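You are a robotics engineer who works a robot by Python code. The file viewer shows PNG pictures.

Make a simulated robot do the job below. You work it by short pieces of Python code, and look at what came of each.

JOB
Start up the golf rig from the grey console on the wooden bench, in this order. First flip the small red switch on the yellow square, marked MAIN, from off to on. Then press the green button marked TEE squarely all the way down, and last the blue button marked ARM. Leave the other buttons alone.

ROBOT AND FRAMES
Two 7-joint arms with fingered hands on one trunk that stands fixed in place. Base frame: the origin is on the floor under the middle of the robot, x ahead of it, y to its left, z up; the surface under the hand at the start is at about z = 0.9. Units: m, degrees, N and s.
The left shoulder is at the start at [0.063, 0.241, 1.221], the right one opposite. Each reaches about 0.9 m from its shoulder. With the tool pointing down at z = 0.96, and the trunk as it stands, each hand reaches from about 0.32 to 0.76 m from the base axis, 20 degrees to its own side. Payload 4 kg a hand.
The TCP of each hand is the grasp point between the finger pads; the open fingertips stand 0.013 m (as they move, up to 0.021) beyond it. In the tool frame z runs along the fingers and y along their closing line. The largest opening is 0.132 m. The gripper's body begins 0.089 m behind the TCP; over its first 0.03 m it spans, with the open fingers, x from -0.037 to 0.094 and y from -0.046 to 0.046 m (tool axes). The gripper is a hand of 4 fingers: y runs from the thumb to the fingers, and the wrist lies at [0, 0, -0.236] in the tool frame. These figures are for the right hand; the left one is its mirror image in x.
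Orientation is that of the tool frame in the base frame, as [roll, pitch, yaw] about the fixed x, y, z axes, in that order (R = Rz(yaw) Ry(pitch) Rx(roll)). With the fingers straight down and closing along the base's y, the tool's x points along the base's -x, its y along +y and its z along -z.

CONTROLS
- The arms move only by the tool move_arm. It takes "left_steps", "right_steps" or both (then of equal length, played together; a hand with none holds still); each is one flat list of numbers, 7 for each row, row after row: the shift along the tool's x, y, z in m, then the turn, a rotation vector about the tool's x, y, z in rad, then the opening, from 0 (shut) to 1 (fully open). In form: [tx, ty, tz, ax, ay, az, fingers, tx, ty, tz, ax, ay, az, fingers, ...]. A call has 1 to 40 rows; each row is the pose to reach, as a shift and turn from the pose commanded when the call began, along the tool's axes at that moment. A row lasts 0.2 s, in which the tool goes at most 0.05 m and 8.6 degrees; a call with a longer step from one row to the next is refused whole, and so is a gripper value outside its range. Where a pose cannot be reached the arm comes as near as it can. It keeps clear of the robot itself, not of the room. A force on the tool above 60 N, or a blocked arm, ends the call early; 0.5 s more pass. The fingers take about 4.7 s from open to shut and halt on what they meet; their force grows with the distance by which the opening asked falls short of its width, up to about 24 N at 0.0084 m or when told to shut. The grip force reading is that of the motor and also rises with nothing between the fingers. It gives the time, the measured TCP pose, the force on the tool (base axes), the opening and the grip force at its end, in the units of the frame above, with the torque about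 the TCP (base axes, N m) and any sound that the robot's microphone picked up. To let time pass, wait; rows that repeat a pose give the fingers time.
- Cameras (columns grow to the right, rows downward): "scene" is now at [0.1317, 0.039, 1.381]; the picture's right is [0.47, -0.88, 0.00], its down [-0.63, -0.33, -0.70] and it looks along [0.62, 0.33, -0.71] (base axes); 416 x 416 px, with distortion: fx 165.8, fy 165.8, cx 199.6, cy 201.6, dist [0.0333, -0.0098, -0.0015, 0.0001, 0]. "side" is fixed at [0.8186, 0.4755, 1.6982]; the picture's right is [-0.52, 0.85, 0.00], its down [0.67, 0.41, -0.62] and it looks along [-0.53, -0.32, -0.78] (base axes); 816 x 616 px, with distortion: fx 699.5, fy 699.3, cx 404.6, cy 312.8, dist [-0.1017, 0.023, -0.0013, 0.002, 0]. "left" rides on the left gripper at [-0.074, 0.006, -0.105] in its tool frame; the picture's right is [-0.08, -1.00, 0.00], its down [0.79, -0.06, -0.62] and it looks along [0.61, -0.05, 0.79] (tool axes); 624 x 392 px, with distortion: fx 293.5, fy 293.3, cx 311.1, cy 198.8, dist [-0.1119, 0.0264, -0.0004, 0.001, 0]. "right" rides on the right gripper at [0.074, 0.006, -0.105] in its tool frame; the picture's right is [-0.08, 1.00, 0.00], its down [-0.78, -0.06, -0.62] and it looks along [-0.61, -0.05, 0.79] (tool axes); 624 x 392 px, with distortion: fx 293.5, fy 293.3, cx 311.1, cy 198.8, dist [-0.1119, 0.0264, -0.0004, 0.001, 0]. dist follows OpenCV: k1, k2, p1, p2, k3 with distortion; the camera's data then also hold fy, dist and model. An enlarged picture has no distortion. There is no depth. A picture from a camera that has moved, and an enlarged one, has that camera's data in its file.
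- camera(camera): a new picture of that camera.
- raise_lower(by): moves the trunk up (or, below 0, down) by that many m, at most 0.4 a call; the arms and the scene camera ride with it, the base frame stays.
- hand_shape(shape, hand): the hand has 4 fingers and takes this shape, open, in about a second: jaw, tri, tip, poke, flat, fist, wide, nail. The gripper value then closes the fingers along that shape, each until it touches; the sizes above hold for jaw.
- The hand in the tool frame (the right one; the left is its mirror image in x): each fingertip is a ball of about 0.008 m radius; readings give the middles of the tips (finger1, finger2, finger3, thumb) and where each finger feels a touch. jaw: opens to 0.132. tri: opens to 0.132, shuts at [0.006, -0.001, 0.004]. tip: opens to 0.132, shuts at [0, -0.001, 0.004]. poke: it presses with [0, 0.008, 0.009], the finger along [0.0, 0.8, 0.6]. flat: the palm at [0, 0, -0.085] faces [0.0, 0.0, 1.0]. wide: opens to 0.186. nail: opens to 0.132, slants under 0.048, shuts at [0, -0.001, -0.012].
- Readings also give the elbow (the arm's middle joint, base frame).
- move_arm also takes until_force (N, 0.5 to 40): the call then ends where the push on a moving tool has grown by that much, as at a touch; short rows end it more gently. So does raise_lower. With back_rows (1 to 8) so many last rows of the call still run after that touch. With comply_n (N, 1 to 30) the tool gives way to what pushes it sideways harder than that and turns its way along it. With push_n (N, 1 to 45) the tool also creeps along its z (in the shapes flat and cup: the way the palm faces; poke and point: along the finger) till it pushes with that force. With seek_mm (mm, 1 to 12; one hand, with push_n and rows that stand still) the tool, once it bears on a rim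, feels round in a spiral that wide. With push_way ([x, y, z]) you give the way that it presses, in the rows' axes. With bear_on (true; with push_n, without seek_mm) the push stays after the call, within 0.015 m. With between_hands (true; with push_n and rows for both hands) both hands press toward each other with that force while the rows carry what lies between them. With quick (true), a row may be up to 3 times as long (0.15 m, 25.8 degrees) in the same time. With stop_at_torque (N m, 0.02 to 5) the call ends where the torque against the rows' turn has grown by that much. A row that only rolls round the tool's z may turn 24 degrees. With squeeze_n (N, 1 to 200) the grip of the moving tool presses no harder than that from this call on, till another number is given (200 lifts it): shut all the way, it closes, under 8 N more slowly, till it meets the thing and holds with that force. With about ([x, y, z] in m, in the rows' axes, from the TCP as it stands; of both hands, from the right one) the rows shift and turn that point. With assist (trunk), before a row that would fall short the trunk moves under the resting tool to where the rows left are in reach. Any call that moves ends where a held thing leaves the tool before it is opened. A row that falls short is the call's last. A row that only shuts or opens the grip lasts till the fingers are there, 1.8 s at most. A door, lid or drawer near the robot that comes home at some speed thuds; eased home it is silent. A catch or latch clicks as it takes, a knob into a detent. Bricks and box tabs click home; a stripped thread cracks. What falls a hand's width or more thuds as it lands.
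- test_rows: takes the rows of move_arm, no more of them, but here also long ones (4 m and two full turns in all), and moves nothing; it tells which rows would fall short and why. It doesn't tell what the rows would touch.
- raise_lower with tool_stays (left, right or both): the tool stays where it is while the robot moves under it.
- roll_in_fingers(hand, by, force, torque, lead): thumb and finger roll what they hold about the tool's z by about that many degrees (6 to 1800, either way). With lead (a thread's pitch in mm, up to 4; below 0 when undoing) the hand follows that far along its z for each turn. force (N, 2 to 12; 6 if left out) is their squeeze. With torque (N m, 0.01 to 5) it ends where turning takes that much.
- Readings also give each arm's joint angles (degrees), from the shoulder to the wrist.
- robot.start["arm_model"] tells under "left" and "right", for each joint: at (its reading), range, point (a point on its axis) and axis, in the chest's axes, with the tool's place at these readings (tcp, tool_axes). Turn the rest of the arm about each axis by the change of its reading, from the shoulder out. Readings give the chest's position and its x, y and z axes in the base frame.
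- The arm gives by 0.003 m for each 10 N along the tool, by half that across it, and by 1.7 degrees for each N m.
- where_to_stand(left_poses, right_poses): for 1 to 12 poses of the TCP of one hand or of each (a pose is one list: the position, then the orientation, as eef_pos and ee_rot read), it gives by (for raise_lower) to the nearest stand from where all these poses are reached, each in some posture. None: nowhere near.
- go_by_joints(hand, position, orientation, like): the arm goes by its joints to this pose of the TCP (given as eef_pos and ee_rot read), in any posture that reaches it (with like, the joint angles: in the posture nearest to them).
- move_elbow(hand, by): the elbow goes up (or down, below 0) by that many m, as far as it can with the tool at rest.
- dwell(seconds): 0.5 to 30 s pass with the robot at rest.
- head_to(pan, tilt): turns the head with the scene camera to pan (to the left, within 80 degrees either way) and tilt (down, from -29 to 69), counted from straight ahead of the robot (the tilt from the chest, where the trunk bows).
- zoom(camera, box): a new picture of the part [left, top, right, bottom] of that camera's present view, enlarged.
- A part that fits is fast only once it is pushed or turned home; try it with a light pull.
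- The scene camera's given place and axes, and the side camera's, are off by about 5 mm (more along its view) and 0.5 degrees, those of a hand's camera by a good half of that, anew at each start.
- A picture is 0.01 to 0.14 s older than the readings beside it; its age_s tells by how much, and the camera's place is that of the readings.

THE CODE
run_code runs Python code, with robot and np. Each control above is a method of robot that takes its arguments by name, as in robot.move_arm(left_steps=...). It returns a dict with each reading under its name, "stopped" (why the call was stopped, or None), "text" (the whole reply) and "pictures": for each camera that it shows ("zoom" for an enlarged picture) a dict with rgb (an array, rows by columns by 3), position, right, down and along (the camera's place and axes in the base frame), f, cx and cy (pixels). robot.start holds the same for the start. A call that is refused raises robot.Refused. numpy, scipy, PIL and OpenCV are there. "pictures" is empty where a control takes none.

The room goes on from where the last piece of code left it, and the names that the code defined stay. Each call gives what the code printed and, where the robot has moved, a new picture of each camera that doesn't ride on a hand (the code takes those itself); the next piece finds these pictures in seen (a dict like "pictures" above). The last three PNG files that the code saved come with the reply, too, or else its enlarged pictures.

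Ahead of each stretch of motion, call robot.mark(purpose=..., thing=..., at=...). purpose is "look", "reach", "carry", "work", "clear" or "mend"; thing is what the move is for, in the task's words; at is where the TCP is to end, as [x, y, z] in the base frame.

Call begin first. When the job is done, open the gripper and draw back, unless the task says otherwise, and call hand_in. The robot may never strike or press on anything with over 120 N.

Request:
begin()

```text
The code runs in /workdir/runs/start0.
time_s: 0.0
left_eef_pos: [0.3873, 0.4377, 1.2296]
left_ee_rot: [-180.0, 0.0, 179.9]
left_contact_force: [0.3, 0.1, -0.1]
left_moment: [0.03, 0.02, 0.03]
left_grip_width: 0.1321
left_grip_force: 0.1
left_shape: jaw
left_fingertips: [[-0.0228, 0.0735, 0.0052], [-0.0002, 0.074, 0.0048], [0.0231, 0.0741, 0.0048], [-0.0002, -0.0752, 0.0041]]
left_joint angles: [165.0, -9.9, -47.0, 104.3, 20.7, -71.4, 38.6]
left_elbow: [0.1863, 0.2034, 1.5408]
right_eef_pos: [0.4597, -0.0012, 1.2585]
right_ee_rot: [-180.0, 0.0, 180.0]
right_contact_force: [0.3, -0.3, 0.3]
right_moment: [-0.01, 0.0, 0.0]
right_grip_width: 0.1319
right_grip_force: 0.0
right_shape: jaw
right_fingertips: [[0.0227, 0.0747, 0.0048], [0.0004, 0.0743, 0.0054], [-0.0236, 0.0743, 0.0049], [0.0004, -0.0754, 0.0039]]
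right_joint angles: [156.0, 1.0, 46.9, 81.7, -20.2, -80.6, -43.1]
right_elbow: [0.2376, -0.2262, 1.5172]
trunk travel left (down, up): [-0.233, 0.118]
chest position: [0.0428, 0.0003, 1.2232]
chest axes: [[0.9988, 0.0, -0.0483], [0.0, 1.0, 0.0], [0.0483, 0.0, 0.9988]]
head pan, tilt: [27.8, 45.3]
at 0 s; pictures: scene, side
```

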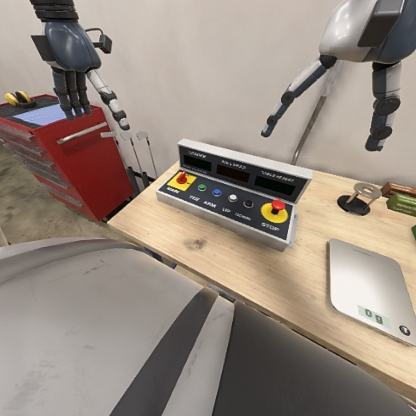

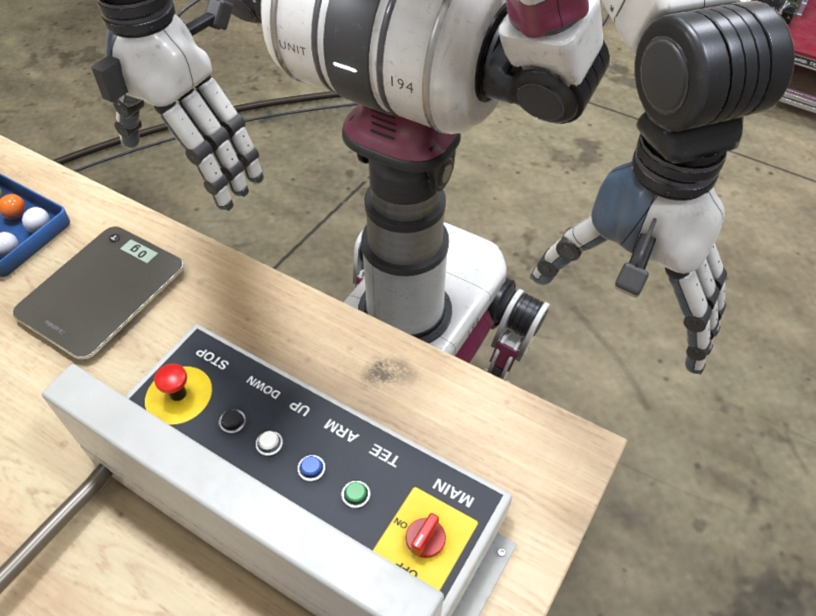

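```python
from PIL import Image
import cv2
print(robot.start.keys())
for k,v in robot.start['pictures'].items():
    print(k,{a:(b if a!='rgb' else b.shape) for a,b in v.items()})
z1=robot.zoom(camera='side',box=[360,470,500,610])
z2=robot.zoom(camera='scene',box=[155,150,235,230])
z3=robot.zoom(camera='scene',box=[145,115,325,275])
print(z1['text'])
for i,z in enumerate([z1,z2,z3]):
    p=z['pictures']['zoom']; print({a:(b if a!='rgb' else b.shape) for a,b in p.items()})
    Image.fromarray(p['rgb']).save(f'z{i}.png')
print(robot.start['arm_model'])
```

```text
dict_keys(['stopped', 'text', 'time_s', 'left_eef_pos', 'left_ee_rot', 'left_contact_force', 'left_moment', 'left_grip_width', 'left_grip_force', 'left_shape', 'left_fingertips', 'left_joint angles', 'left_elbow', 'right_eef_pos', 'right_ee_rot', 'right_contact_force', 'right_moment', 'right_grip_width', 'right_grip_force', 'right_shape', 'right_fingertips', 'right_joint angles', 'right_elbow', 'trunk travel left (down, up)', 'chest position', 'chest axes', 'head pan, tilt', 'pictures', 'arm_model'])
scene {'position': array([0.1317, 0.039 , 1.381 ]), 'right': array([ 0.466 , -0.8848,  0.    ]), 'down': array([-0.6285, -0.3311, -0.7038]), 'along': array([ 0.6227,  0.328 , -0.7104]), 'f': 165.8, 'cx': 199.6, 'cy': 201.6, 'fy': 165.8, 'dist': array([ 0.0333, -0.0098, -0.0015,  0.0001,  0.    ]), 'model': 'radial', 'age_s': 0.043, 'rgb': (416, 416, 3)}
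right {'position': array([0.385 , 0.005 , 1.3634]), 'right': array([ 0.0777,  0.997 , -0.    ]), 'down': array([ 0.7849, -0.0611,  0.6166]), 'along': array([ 0.6147, -0.0479, -0.7873]), 'f': 293.5, 'cx': 311.1, 'cy': 198.8, 'fy': 293.3, 'dist': array([-0.1119,  0.0264, -0.0004,  0.001 ,  0.    ]), 'model': 'radial', 'age_s': 0.024, 'rgb': (392, 624, 3)}
left {'position': array([0.4626, 0.4456, 1.336 ]), 'right': array([ 7.820e-02, -9.969e-01, -1.000e-04]), 'down': array([-0.7847, -0.0616,  0.6169]), 'along': array([-0.6149, -0.0482, -0.787 ]), 'f': 293.5, 'cx': 311.1, 'cy': 198.8, 'fy': 293.3, 'dist': array([-0.1119,  0.0264, -0.0004,  0.001 ,  0.    ]), 'model': 'radial', 'age_s': 0.024, 'rgb': (392, 624, 3)}
side {'position': array([0.8186, 0.4755, 1.6982]), 'right': array([-0.5198,  0.8543,  0.    ]), 'down': array([ 0.6672,  0.406 , -0.6246]), 'along': array([-0.5335, -0.3247, -0.781 ]), 'f': 699.5, 'cx': 404.6, 'cy': 312.8, 'fy': 699.3, 'dist': array([-0.1017,  0.023 , -0.0013,  0.002 ,  0.    ]), 'model': 'radial', 'age_s': 0.057, 'rgb': (616, 816, 3)}
4.21 times; it has an f, cx and cy of its own
{'position': array([0.8186, 0.4755, 1.6982]), 'right': array([-0.5198,  0.8543,  0.    ]), 'down': array([ 0.6672,  0.406 , -0.6246]), 'along': array([-0.5335, -0.3247, -0.781 ]), 'f': 2941.5, 'cx': 300.0, 'cy': -665.5, 'age_s': 0.057, 'rgb': (612, 816, 3)}
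{'position': array([0.1317, 0.039 , 1.381 ]), 'right': array([ 0.466 , -0.8848,  0.    ]), 'down': array([-0.6285, -0.3311, -0.7038]), 'along': array([ 0.6227,  0.328 , -0.7104]), 'f': 864.0, 'cx': 231.6, 'cy': 267.8, 'age_s': 0.043, 'rgb': (416, 416, 3)}
{'position': array([0.1317, 0.039 , 1.381 ]), 'right': array([ 0.466 , -0.8848,  0.    ]), 'down': array([-0.6285, -0.3311, -0.7038]), 'along': array([ 0.6227,  0.328 , -0.7104]), 'f': 387.8, 'cx': 127.2, 'cy': 222.5, 'age_s': 0.043, 'rgb': (416, 416, 3)}
{'left': {'at': [164.98, -9.89, -47.01, 104.34, 20.7, -71.43, 38.61], 'range': [[-66.0, 170.0], [-23.0, 147.0], [-147.0, 147.0], [2.0, 144.0], [-164.0, 164.0], [-115.0, 115.0], [-172.0, 172.0]], 'point': [[0.02, 0.1702, 0.0], [0.02, 0.2412, 0.0], [0.0463, 0.2235, 0.098], [0.1286, 0.2041, 0.3249], [0.2028, 0.2796, 0.3232], [0.3335, 0.4392, 0.2609], [0.3362, 0.4392, 0.2059]], 'axis': [[0.0, -1.0, 0.0], [-0.9658, 0.0, 0.2591], [-0.2553, 0.1718, -0.9515], [-0.6761, 0.6718, 0.3027], [-0.6064, -0.7407, 0.2892], [0.7804, -0.6241, 0.0379], [-0.0487, -0.0001, 0.9988]], 'slides': [False, False, False, False, False, False, False], 'tcp': [0.345, 0.4392, 0.0248], 'tool_axes': [[-0.9988, 0.0002, -0.0487], [0.0002, 1.0, 0.0001], [0.0487, 0.0001, -0.9988]]}, 'right': {'at': [156.02, 1.04, 46.93, 81.68, -20.16, -80.59, -43.12], 'range': [[-66.0, 170.0], [-23.0, 147.0], [-147.0, 147.0], [2.0, 144.0], [-164.0, 164.0], [-115.0, 115.0], [-172.0, 172.0]], 'point': [[0.02, -0.1702, 0.0], [0.02, -0.2412, 0.0], [0.0618, -0.2431, 0.0941], [0.1786, -0.2252, 0.3055], [0.2571, -0.1559, 0.3209], [0.4039, -0.0008, 0.2928], [0.4066, -0.0008, 0.2379]], 'axis': [[0.0, -1.0, 0.0], [0.9137, 0.0, -0.4063], [0.4063, -0.0181, 0.9136], [-0.6625, 0.6828, 0.3082], [0.6815, 0.7201, -0.1304], [0.7291, -0.6835,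 0.0354], [0.0486, 0.0001, -0.9988]], 'slides': [False, False, False, False, False, False, False], 'tcp': [0.4154, -0.0008, 0.0567], 'tool_axes': [[-0.9988, 0.0, -0.0486], [0.0, 1.0, 0.0001], [0.0486, 0.0001, -0.9988]]}}
at 0 s; pictures: z0.png, z1.png, z2.png
```

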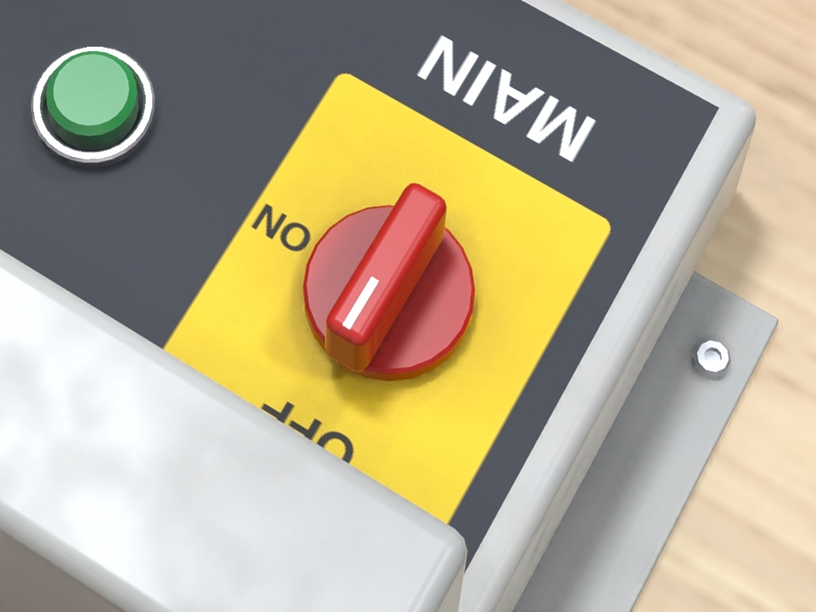

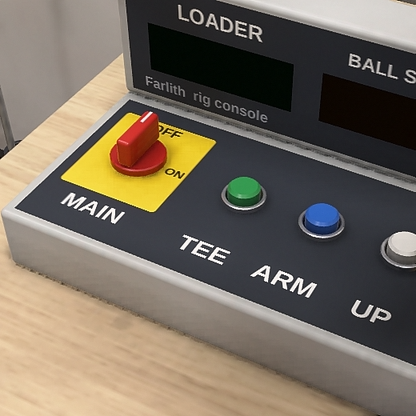

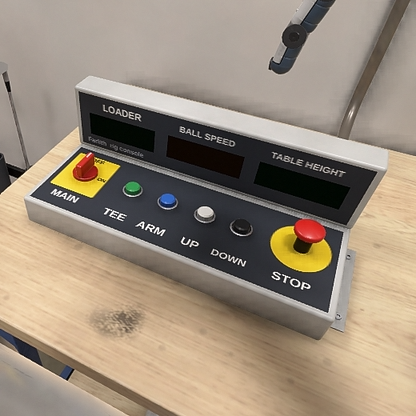

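```python
Z={}
def zoom(name,cam,box,up=1):
    p=robot.zoom(camera=cam,box=box)['pictures']['zoom']; Z[name]=p
    im=Image.fromarray(p['rgb'])
    if up!=1: im=im.resize((im.width*up,im.height*up),Image.LANCZOS)
    im.save(name+'.png'); print(name,p['f'],p['cx'],p['cy'],p['rgb'].shape)
    return p
Z['s0']=z1['pictures']['zoom'];Z['c0']=z2['pictures']['zoom'];Z['c1']=z3['pictures']['zoom']
zoom('sA','side',[200,370,540,616])
zoom('cA','scene',[155,155,225,225],2)
zoom('cB','scene',[220,170,320,270],2)
```

```text
sA 1632.4 493.2 -126.1 (612, 816, 3)
cA 988.0 264.9 276.4 (416, 416, 3)
cB 692.3 -82.2 131.4 (416, 416, 3)
at 0 s; pictures: sA.png, cA.png, cB.png
```

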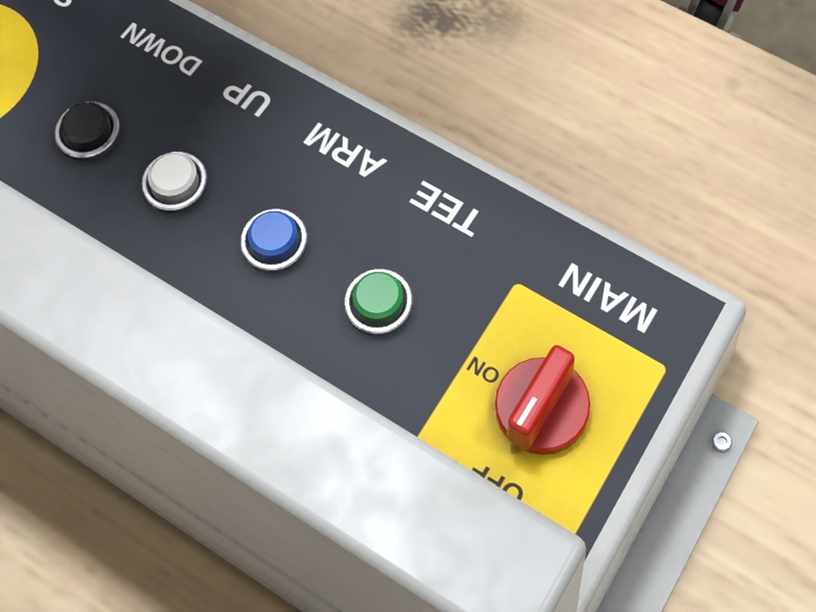

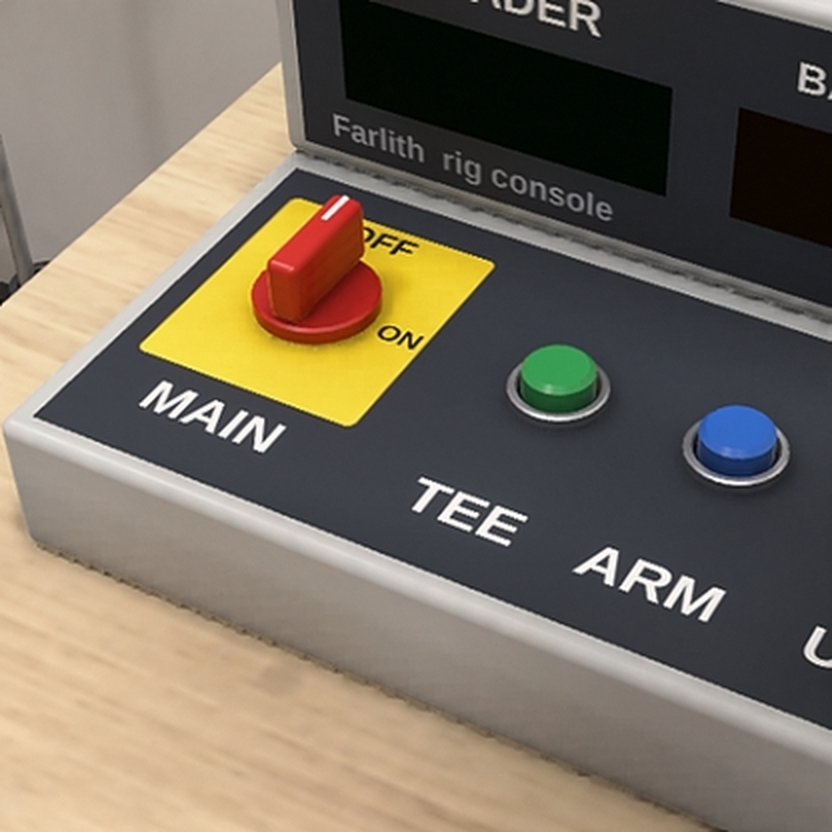

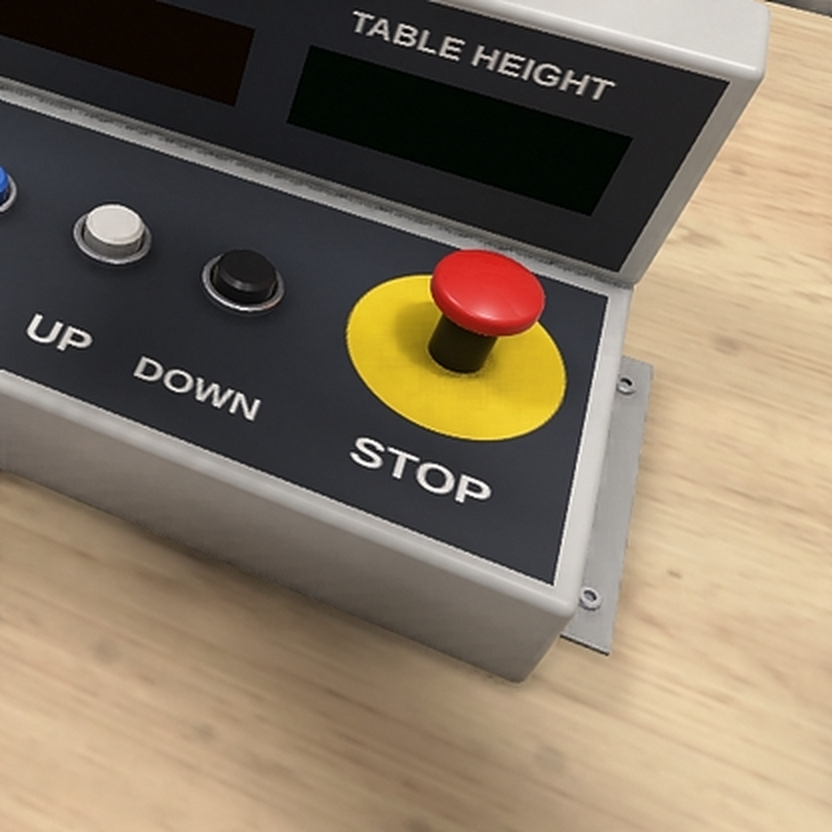

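```python
for c in ['left','right']:
    Image.fromarray(robot.start['pictures'][c]['rgb']).save(c+'.png')
zoom('sB','side',[20,290,360,546])
```

```text
sB 1591.8 917.6 54.1 (612, 816, 3)
at 0 s; pictures: left.png, right.png, sB.png
```

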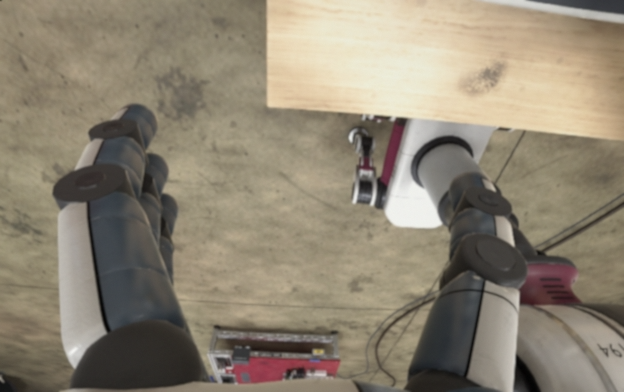

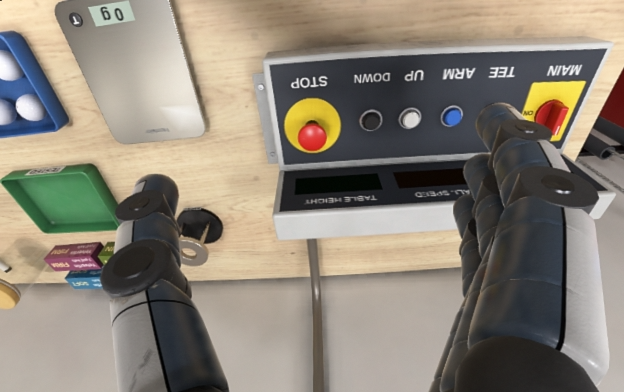

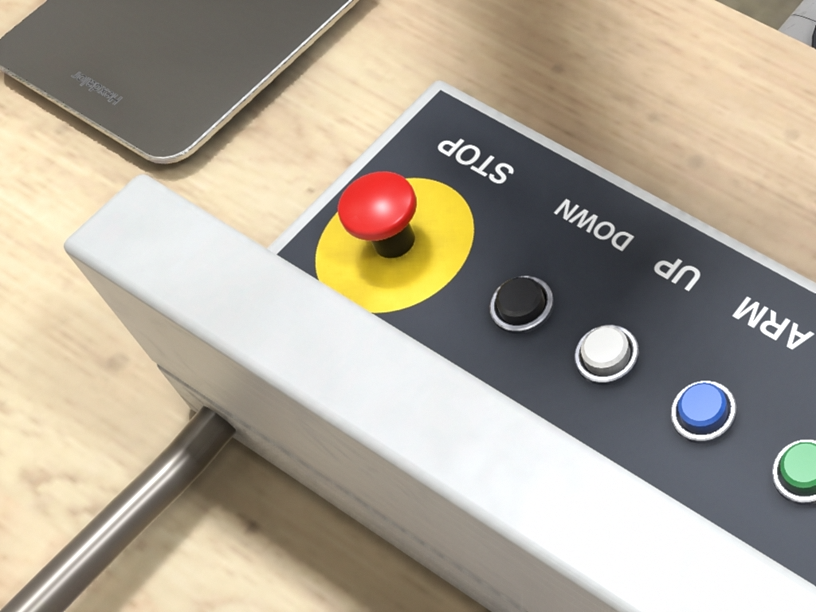

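```python
zoom('rA','right',[420,30,620,170],2)
zoom('rB','right',[250,30,624,265],2)
zoom('cC','scene',[160,125,240,205],2)
```

```text
rA 707.9 -240.9 458.8 (388, 624, 3)
rB 430.8 100.0 279.3 (388, 624, 3)
cC 864.0 205.7 397.0 (416, 416, 3)
at 0 s; pictures: rA.png, rB.png, cC.png
```

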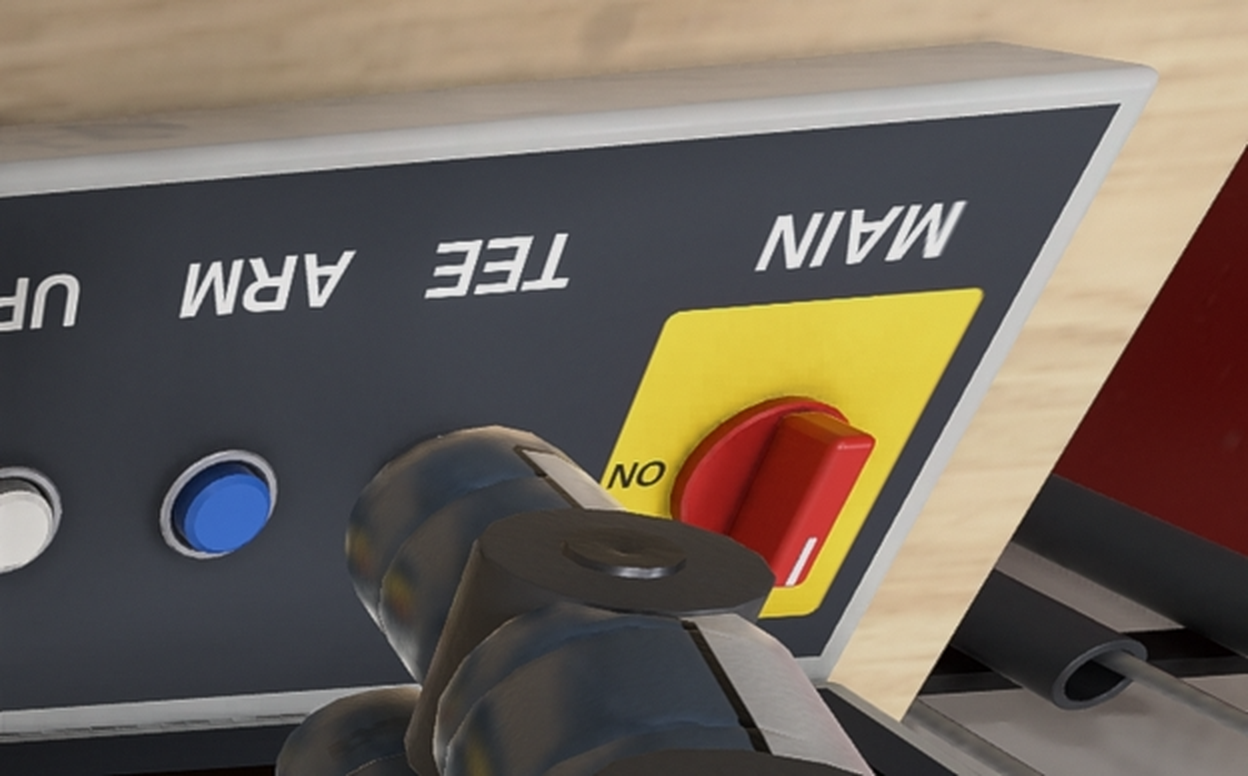

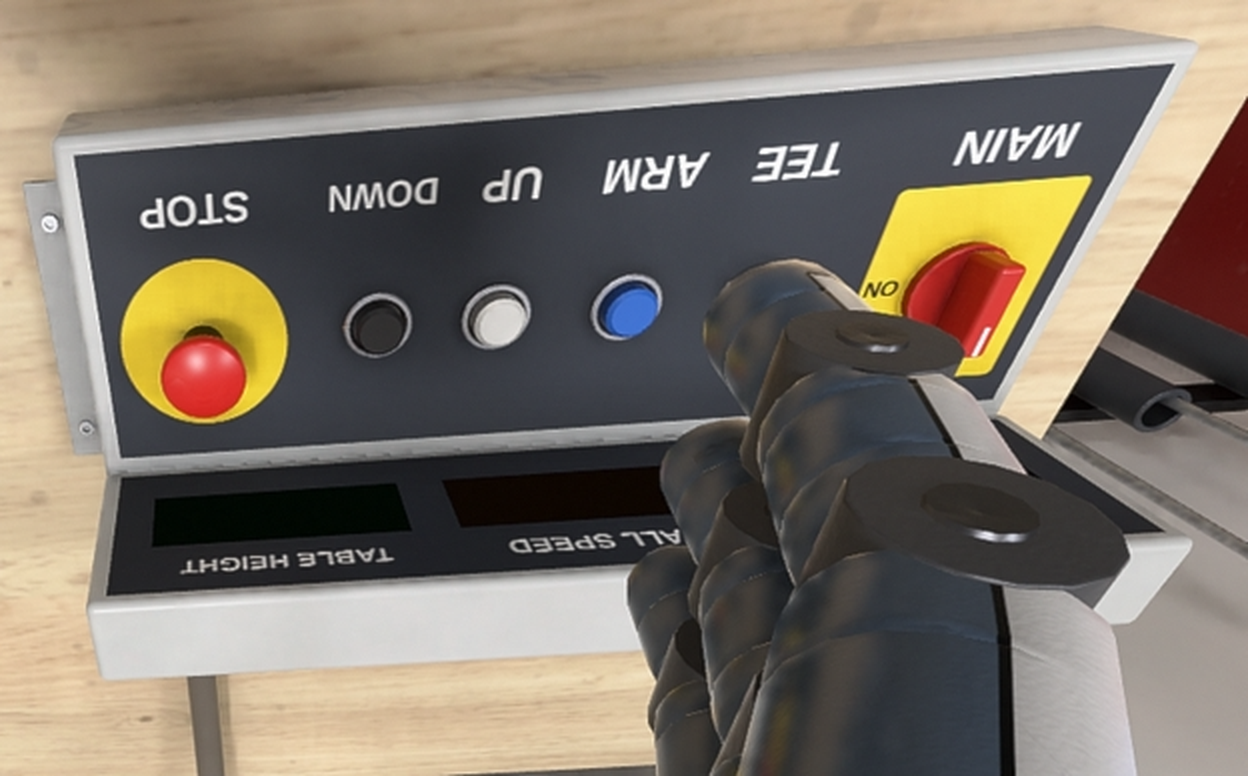

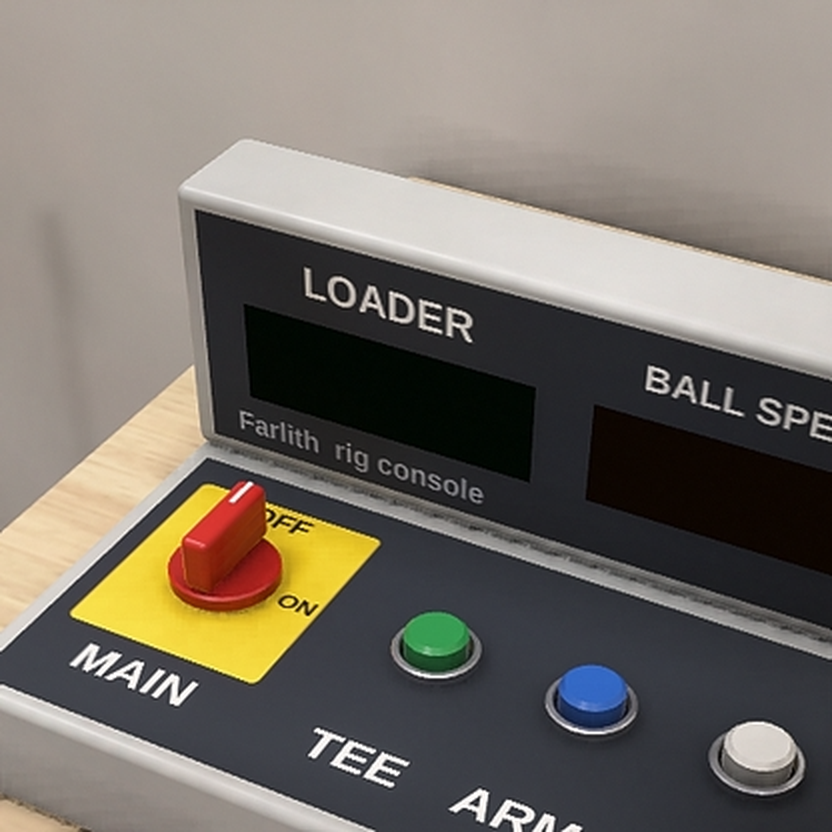

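```python
from scipy.spatial.transform import Rotation as Rot
from scipy.optimize import least_squares
np.set_printoptions(precision=4,suppress=True,linewidth=160)
UP={'cA':2,'cB':2,'cC':2,'rA':2,'rB':2}
def nrm(name,u,v):
    p=Z[name];s=UP.get(name,1)
    u=(u+.5)/s-.5;v=(v+.5)/s-.5
    return np.array([(u-p['cx'])/p['f'],(v-p['cy'])/p['f'],1])
def camR(p): return np.array([p['right'],p['down'],p['along']]).T
def ray(name,u,v):
    p=Z[name];d=camR(p)@nrm(name,u,v);return np.array(p['position']),d/np.linalg.norm(d)
def tri(obs):
    A=np.zeros((3,3));b=np.zeros(3);rs=[ray(*o) for o in obs]
    for o,d in rs:
        M=np.eye(3)-np.outer(d,d);A+=M;b+=M@o
    X=np.linalg.solve(A,b)
    return X,[round(1000*np.linalg.norm(np.cross(X-o,d)),1) for o,d in rs]
F={
'panelNL':[('s0',719,107),('cA',33,416),('rA',1120,103)],
'panelNR':[('sB',441,90),('cB',553,585),('rB',74,156)],
'panelFL':[('cA',296,169),('rA',820,657)],
'panelFR':[('cB',607,296),('rB',121,458)],
'yelNL':[('s0',614,221),('cA',137,349),('rA',985,288)],
'yelNR':[('s0',341,70),('cA',353,428),('rA',670,312)],
'green':[('s0',91,89),('cA',559,366)],
'blue':[('sA',272,234),('cA',738,427),('rA',227,513)],
'white':[('sB',604,348),('cB',114,225),('rB',499,322)],
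'black':[('sB',518,298),('cB',246,270),('rB',379,331)],
'blueRing':[('sA',273.5,239),('cA',736,452),('rA',218,504)],
'greenRing':[('s0',93.5,104),('cA',558,389)],
'markFar':[('s0',347,327),('cA',344,197),('rA',791,584)],
'markNear':[('s0',374,279),('cA',326,218),('rA',812,539)],
'dispTL':[('cC',195,209),('rB',1164,533)],
'dispTR':[('cB',729,82),('rB',106,595)],
'topFrontL':[('s0',464,535),('cC',180,186),('rB',1190,540)],
'topFrontR':[('sB',143,175),('cB',764,70),('rB',88,608)],
'topBackR':[('sB',66,244),('rB',101,678)],
'screwR':[('cB',589,596),('rB',49,224)],
'M':[('s0',596,121),('cA',140,405),('rA',967,201)],
'N':[('s0',419,76),('cA',286,426),('rA',756,271)],
}
P={}
for k,o in F.items():
    P[k],e=tri(o);print(k,P[k],e)
```

```text
panelNL [0.4779 0.4009 0.9597] [np.float64(2.8), np.float64(3.2), np.float64(4.2)]
panelNR [ 0.4779 -0.0594  0.9556] [np.float64(1.8), np.float64(3.3), np.float64(3.6)]
panelFL [0.6219 0.3911 0.9714] [np.float64(2.4), np.float64(2.4)]
panelFR [ 0.6194 -0.0567  0.9722] [np.float64(1.3), np.float64(1.3)]
yelNL [0.5207 0.3914 0.96  ] [np.float64(2.4), np.float64(3.1), np.float64(4.1)]
yelNR [0.5212 0.3091 0.9591] [np.float64(2.4), np.float64(2.9), np.float64(4.5)]
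green [0.568  0.2587 0.9733] [np.float64(0.2), np.float64(0.2)]
blue [0.5659 0.1968 0.9698] [np.float64(2.2), np.float64(3.9), np.float64(5.2)]
white [0.5657 0.1346 0.968 ] [np.float64(2.0), np.float64(3.2), np.float64(4.5)]
black [0.5659 0.0773 0.9674] [np.float64(1.9), np.float64(3.5), np.float64(4.4)]
blueRing [0.5651 0.1964 0.9618] [np.float64(2.0), np.float64(2.8), np.float64(4.2)]
greenRing [0.5679 0.2588 0.9637] [np.float64(0.2), np.float64(0.2)]
markFar [0.5901 0.3518 0.9902] [np.float64(2.4), np.float64(3.4), np.float64(4.7)]
markNear [0.5766 0.3511 0.9904] [np.float64(2.2), np.float64(3.5), np.float64(4.8)]
dispTL [0.6284 0.3899 1.0768] [np.float64(2.9), np.float64(2.9)]
dispTR [ 0.6241 -0.0567  1.0783] [np.float64(1.8), np.float64(1.8)]
topFrontL [0.6415 0.4083 1.0733] [np.float64(2.0), np.float64(5.1), np.float64(5.9)]
topFrontR [ 0.6431 -0.0674  1.0693] [np.float64(3.3), np.float64(5.9), np.float64(3.4)]
topBackR [ 0.6885 -0.0677  1.0647] [np.float64(0.2), np.float64(0.2)]
screwR [ 0.5131 -0.0824  0.9184] [np.float64(1.0), np.float64(1.0)]
M [0.4984 0.3746 0.9596] [np.float64(2.6), np.float64(2.9), np.float64(4.3)]
N [0.5119 0.3279 0.9593] [np.float64(2.4), np.float64(2.9), np.float64(4.3)]
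at 0 s; pictures: none, as the robot has not moved
```

```python
def camof(name): return {'s':'side','c':'scene','r':'right','l':'left'}[name[0]]
SIG={'side':(.004,.007,.5),'scene':(.004,.007,.5),'right':(.0022,.004,.28),'left':(.0022,.004,.28)}
CAMS=['side','scene','right','left']
def proj(name,X,dl):
    p=Z[name];R=camR(p);U,_,Vt=np.linalg.svd(R);R=U@Vt
    o=np.array(p['position'])+R@dl[:3];R=R@Rot.from_rotvec(dl[3:]).as_matrix()
    q=R.T@(X-o);s=UP.get(name,1)
    return (np.array([q[0]/q[2]*p['f']+p['cx'],q[1]/q[2]*p['f']+p['cy']])+.5)*s-.5
def BA(F,skip=(),extra=None):
    keys=[k for k in F if k not in skip]
    x0=np.concatenate([np.zeros(24)]+[tri(F[k])[0] for k in keys])
    def res(x):
        r=[];D={c:x[6*i:6*i+6] for i,c in enumerate(CAMS)}
        for c in CAMS:
            a,b,g=SIG[c];r+=list(D[c]/np.array([a,a,b]+[np.radians(g)]*3))
        for j,k in enumerate(keys):
            X=x[24+3*j:27+3*j]
            for n,u,v in F[k]:
                r+=list((proj(n,X,D[camof(n)])-[u,v])/1.5)
        if extra: r+=list(extra(D,{k:x[24+3*j:27+3*j] for j,k in enumerate(keys)}))
        return np.array(r)
    s=least_squares(res,x0,x_scale=0.003)
    x=s.x;D={c:x[6*i:6*i+6] for i,c in enumerate(CAMS)}
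    C=np.linalg.inv(s.jac.T@s.jac)
    P={k:x[24+3*j:27+3*j] for j,k in enumerate(keys)}
    for c in CAMS: print(c,D[c][:3]*1000,np.degrees(D[c][3:]))
    for j,k in enumerate(keys): print(k,P[k],(np.sqrt(np.diag(C)[24+3*j:27+3*j])*1000).round(1),[float(np.linalg.norm(proj(n,P[k],D[camof(n)])-[u,v]).round(1)) for n,u,v in F[k]])
    return P,D
P,D=BA(F,skip=('topFrontL','topFrontR','topBackR'))
```

```text
side [ 1.842  -1.5348  0.9515] [0.1353 0.0624 0.0561]
scene [-2.6906  1.0291  5.3428] [-0.3596  0.0581 -0.0397]
right [-0.9744  1.      1.0041] [0.0106 0.0534 0.0852]
left [-0.  0.  0.] [ 0.  0. -0.]
panelNL [0.4755 0.4004 0.9584] [3.3 3.9 5.1] [0.3, 1.2, 0.6]
panelNR [ 0.4751 -0.0581  0.9566] [3.2 2.8 5.5] [0.8, 0.5, 1.0]
panelFL [0.6308 0.4014 0.9572] [4.1 4.3 5.4] [0.5, 0.4]
panelFR [ 0.6306 -0.0584  0.9556] [4.7 3.  6.2] [0.1, 0.2]
yelNL [0.5183 0.3908 0.9586] [3.4 3.9 5.1] [1.1, 1.1, 1.4]
yelNR [0.5184 0.3087 0.9581] [3.3 3.3 5. ] [0.4, 1.2, 0.9]
green [0.5623 0.258  0.9706] [3.4 3.  4.9] [0.2, 0.3]
blue [0.5626 0.1965 0.9694] [3.4 2.8 4.9] [1.4, 2.4, 2.6]
white [0.5626 0.1347 0.9676] [3.4 2.6 5. ] [0.4, 0.6, 0.4]
black [0.5628 0.0776 0.9674] [3.5 2.6 5.1] [0.1, 0.6, 0.7]
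blueRing [0.5622 0.1963 0.9611] [3.4 2.8 5. ] [0.5, 1.9, 1.9]
greenRing [0.5622 0.2581 0.9611] [3.4 3.1 5. ] [0.1, 0.1]
markFar [0.5874 0.3513 0.9886] [3.6 3.5 4.8] [1.0, 0.9, 0.3]
markNear [0.5739 0.3506 0.9888] [3.5 3.5 4.8] [0.3, 1.0, 0.6]
dispTL [0.6377 0.4004 1.0652] [4.1 4.1 4.5] [0.1, 0.1]
dispTR [ 0.6381 -0.0589  1.063 ] [4.8 2.8 5.2] [0.2, 0.3]
screwR [ 0.5181 -0.0837  0.9052] [3.7 3.1 6.2] [0.7, 1.1]
M [0.4959 0.3742 0.9584] [3.3 3.8 5. ] [0.4, 0.5, 0.5]
N [0.5093 0.3275 0.9582] [3.3 3.5 5. ] [0.4, 0.1, 0.3]
at 0 s; pictures: none, as the robot has not moved
```

```python
def ray2(name,u,v):
    p=Z[name];dl=D[camof(name)];R=camR(p);U,_,Vt=np.linalg.svd(R);R=U@Vt
    o=np.array(p['position'])+R@dl[:3];R=R@Rot.from_rotvec(dl[3:]).as_matrix()
    d=R@nrm(name,u,v);return o,d/np.linalg.norm(d)
def onp(name,u,v,val,ax=2):
    o,d=ray2(name,u,v);return o+d*(val-o[ax])/d[ax]
print('bar top corners',[onp('s0',u,v,.988) for u,v in [(409,180),(449,200),(364,346),(323,326)]])
print('disc',[onp('s0',u,v,.966) for u,v in [(304,285),(474,292),(389,205),(389,374),(389,289)]])
print('disc cA',[onp('cA',u,v,.966) for u,v in [(252,292),(382,292),(317,292)]])
print('bar near end',[onp('cA',u,v,.535,0) for u,v in [(268,260),(297,272),(301,321),(272,311)]])
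print('disp top',onp('cC',180,186,.638,0),onp('s0',464,535,.638,0),onp('sB',143,175,.638,0))
zoom('sH','side',[520,170,760,390])
zoom('cH','scene',[10,0,150,140],2);UP['cH']=2
zoom('sH2','side',[70,0,290,220])
```

```text
bar top corners [array([0.5471, 0.3453, 0.988 ]), array([0.5464, 0.3564, 0.988 ]), array([0.5892, 0.3569, 0.988 ]), array([0.5902, 0.3458, 0.988 ])]
disc [array([0.5767, 0.3323, 0.966 ]), array([0.5559, 0.37  , 0.966 ]), array([0.5473, 0.3401, 0.966 ]), array([0.585, 0.362, 0.966]), array([0.5664, 0.3512, 0.966 ])]
disc cA [array([0.5533, 0.3684, 0.966 ]), array([0.5736, 0.33  , 0.966 ]), array([0.5634, 0.3492, 0.966 ])]
bar near end [array([0.535 , 0.3464, 0.9993]), array([0.535 , 0.3358, 0.9985]), array([0.535 , 0.3362, 0.9789]), array([0.535 , 0.3472, 0.9788])]
disp top [0.638  0.4064 1.0728] [0.638  0.408  1.0683] [ 0.638  -0.0674  1.0653]
sH 1893.5 -242.4 396.7 (612, 816, 3)
cH 502.2 561.5 595.7 (416, 416, 3)
sH2 1833.9 1018.3 856.4 (612, 816, 3)
at 0 s; pictures: sH.png, cH.png, sH2.png
```

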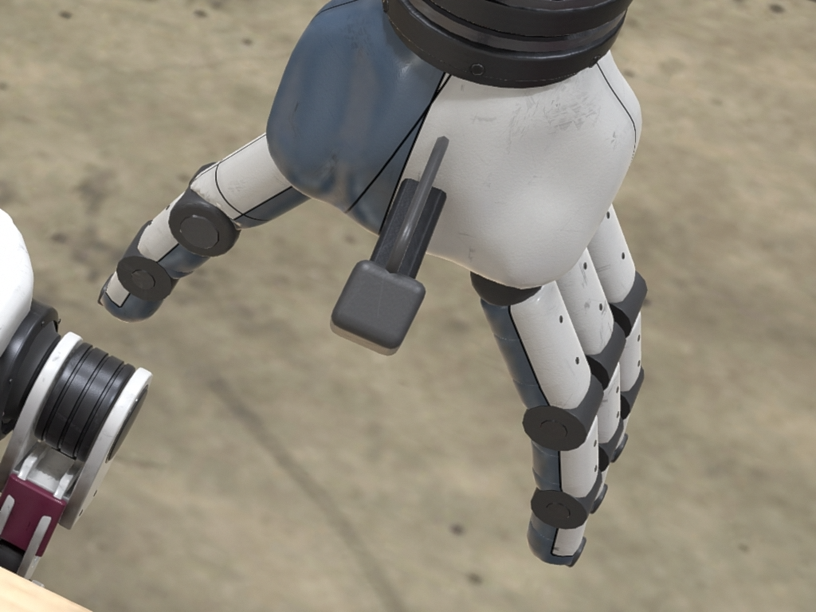

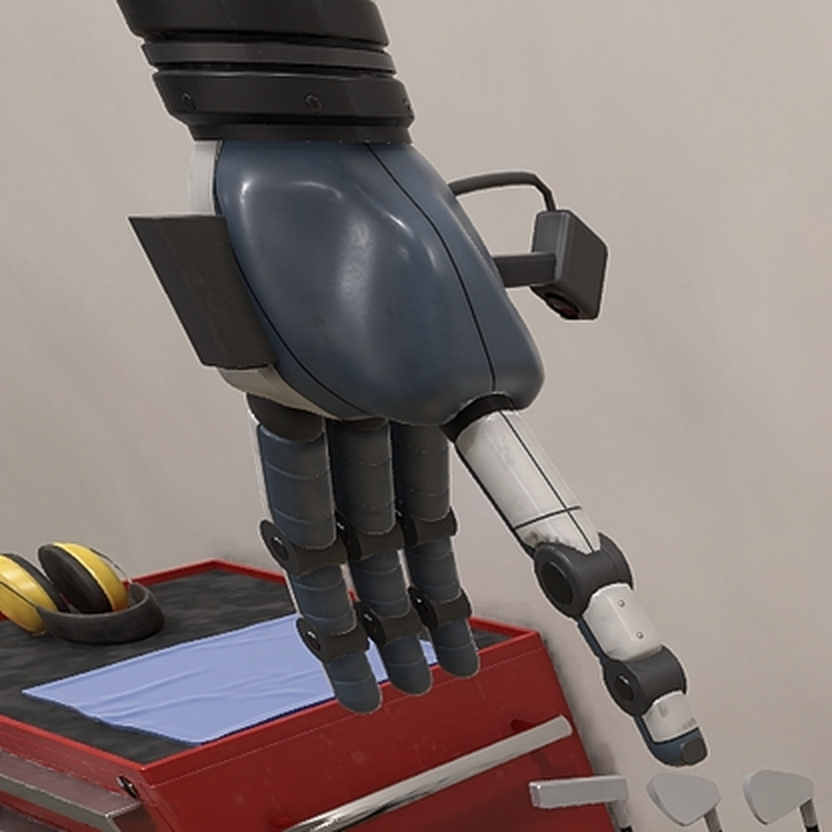

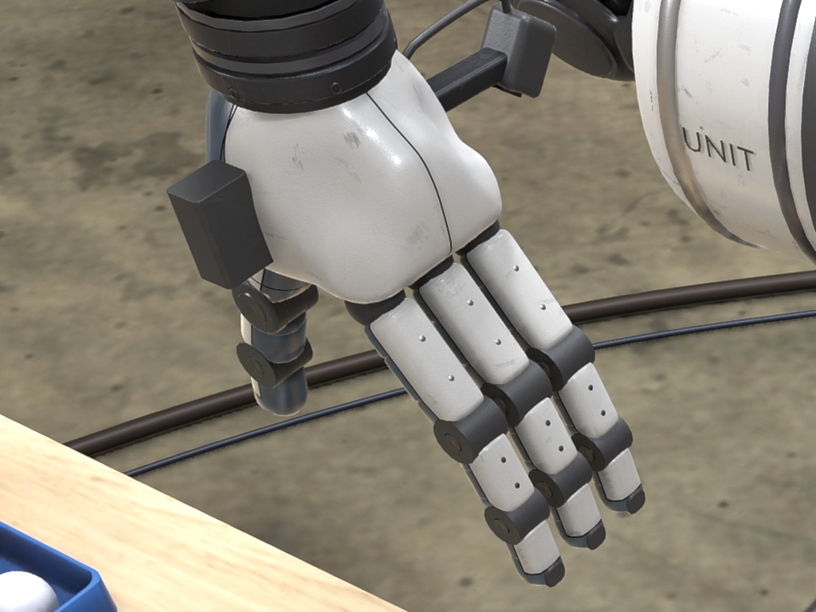

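```python
R0=Rot.from_euler('xyz',[180,0,180],degrees=True)
def RZ(a): return Rot.from_euler('z',a,degrees=True)
def RY(a): return Rot.from_euler('y',a,degrees=True)
def RX(a): return Rot.from_euler('x',a,degrees=True)
last=robot.start
def pose(r=None):
    r=r or last
    return np.array(r['left_eef_pos']),Rot.from_euler('xyz',r['left_ee_rot'],degrees=True)
def rows(path,base):
    p0,Rb=base;out=[]
    for p,R,g in path:
        out+=list(Rb.inv().apply(np.array(p)-p0))+list((Rb.inv()*R).as_rotvec())+[g]
    return [float(x) for x in out]
def slerp(Ra,Rb,s): return Ra*Rot.from_rotvec((Ra.inv()*Rb).as_rotvec()*s)
def ease(t): return t*t*(3-2*t)
def bez(pts,s):
    pts=[np.array(p,float) for p in pts]
    while len(pts)>1: pts=[a+(b-a)*s for a,b in zip(pts,pts[1:])]
    return pts[0]
K=np.array([0.566,0.351,0.981])
Rg=RY(-8)*R0
G=K+[-0.010,0,0]
PRE=G+[-0.004,0,0.040]
p0,Rs=pose()
N=16
path=[(bez([p0,p0+[0.09,-0.055,-0.02],PRE+[-0.01,0,0.09],PRE],ease((i+1)/N)),slerp(Rs,Rg,ease((i+1)/N)),1+(0.30-1)*(i+1)/N) for i in range(N)]
turn=[(K+RZ(-a).apply(G-K),RZ(-a)*Rg,0.3) for a in range(0,101,10)]
print(robot.test_rows(left_steps=rows(path+turn,(p0,Rs)))['text'])
```

```text
every row is in reach
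left fingertips at the last pose, as now bent (base frame): [[0.638, 0.327, 0.98], [0.642, 0.349, 0.977], [0.646, 0.372, 0.973], [0.494, 0.375, 0.978]]
at 0 s; pictures: scene, side
```

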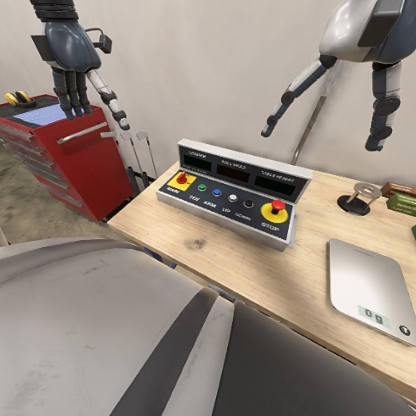

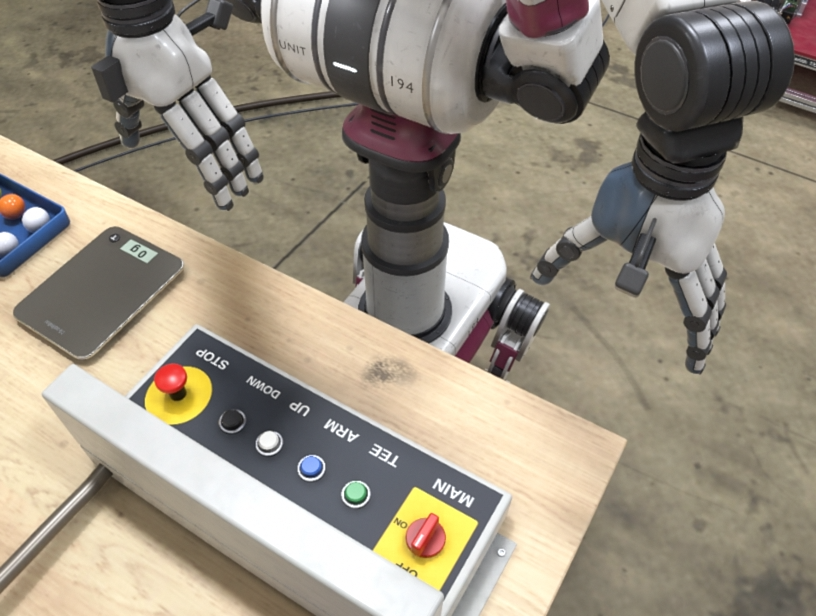

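```python
def show(r):
    print('\n'.join(l for l in r['text'].split('\n') if not l.startswith('right_')))
robot.mark(purpose='reach',thing='red MAIN switch',at=[float(x) for x in G])
last=robot.move_arm(left_steps=rows(path,(p0,Rs)));show(last)
cmd=(PRE.copy(),Rg)
p=robot.camera(camera='left')['pictures']['left'];Z['l0']=p
Image.fromarray(p['rgb']).resize((1248,784),Image.LANCZOS).save('l0.png')
zoom('lA','left',[180,40,480,230],2);UP['lA']=2
zoom('cD','scene',[150,135,220,205],2);UP['cD']=2
```

```text
time_s: 3.7
left_eef_pos: [0.5536, 0.3527, 1.0222]
left_ee_rot: [179.9, 7.7, 180.0]
left_contact_force: [0.3, 0.0, 0.3]
left_moment: [-0.03, 0.04, 0.03]
left_grip_width: 0.0427
left_grip_force: 7.7
left_shape: jaw
left_fingertips: [[-0.0227, 0.0293, 0.0046], [-0.0003, 0.029, 0.0052], [0.0226, 0.0287, 0.005], [-0.0003, -0.0289, 0.0028]]
left_joint angles: [139.1, -8.8, -27.8, 99.5, 41.8, -42.2, 44.5]
left_elbow: [0.3207, 0.201, 1.4458]
left joints allow a turn about the tool's z of: [290.0, -50.0]
trunk travel left (down, up): [-0.233, 0.118]
chest position: [0.043, 0.0003, 1.2227]
chest axes: [[0.9988, 0.0, -0.0489], [0.0, 1.0, 0.0], [0.0489, 0.0, 0.9988]]
head pan, tilt: [27.8, 45.3]
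lA 563.7 272.0 325.9 (388, 624, 3)
cD 988.0 294.5 394.5 (416, 416, 3)
at 4 s; pictures: scene, side, l0.png, lA.png, cD.png
```

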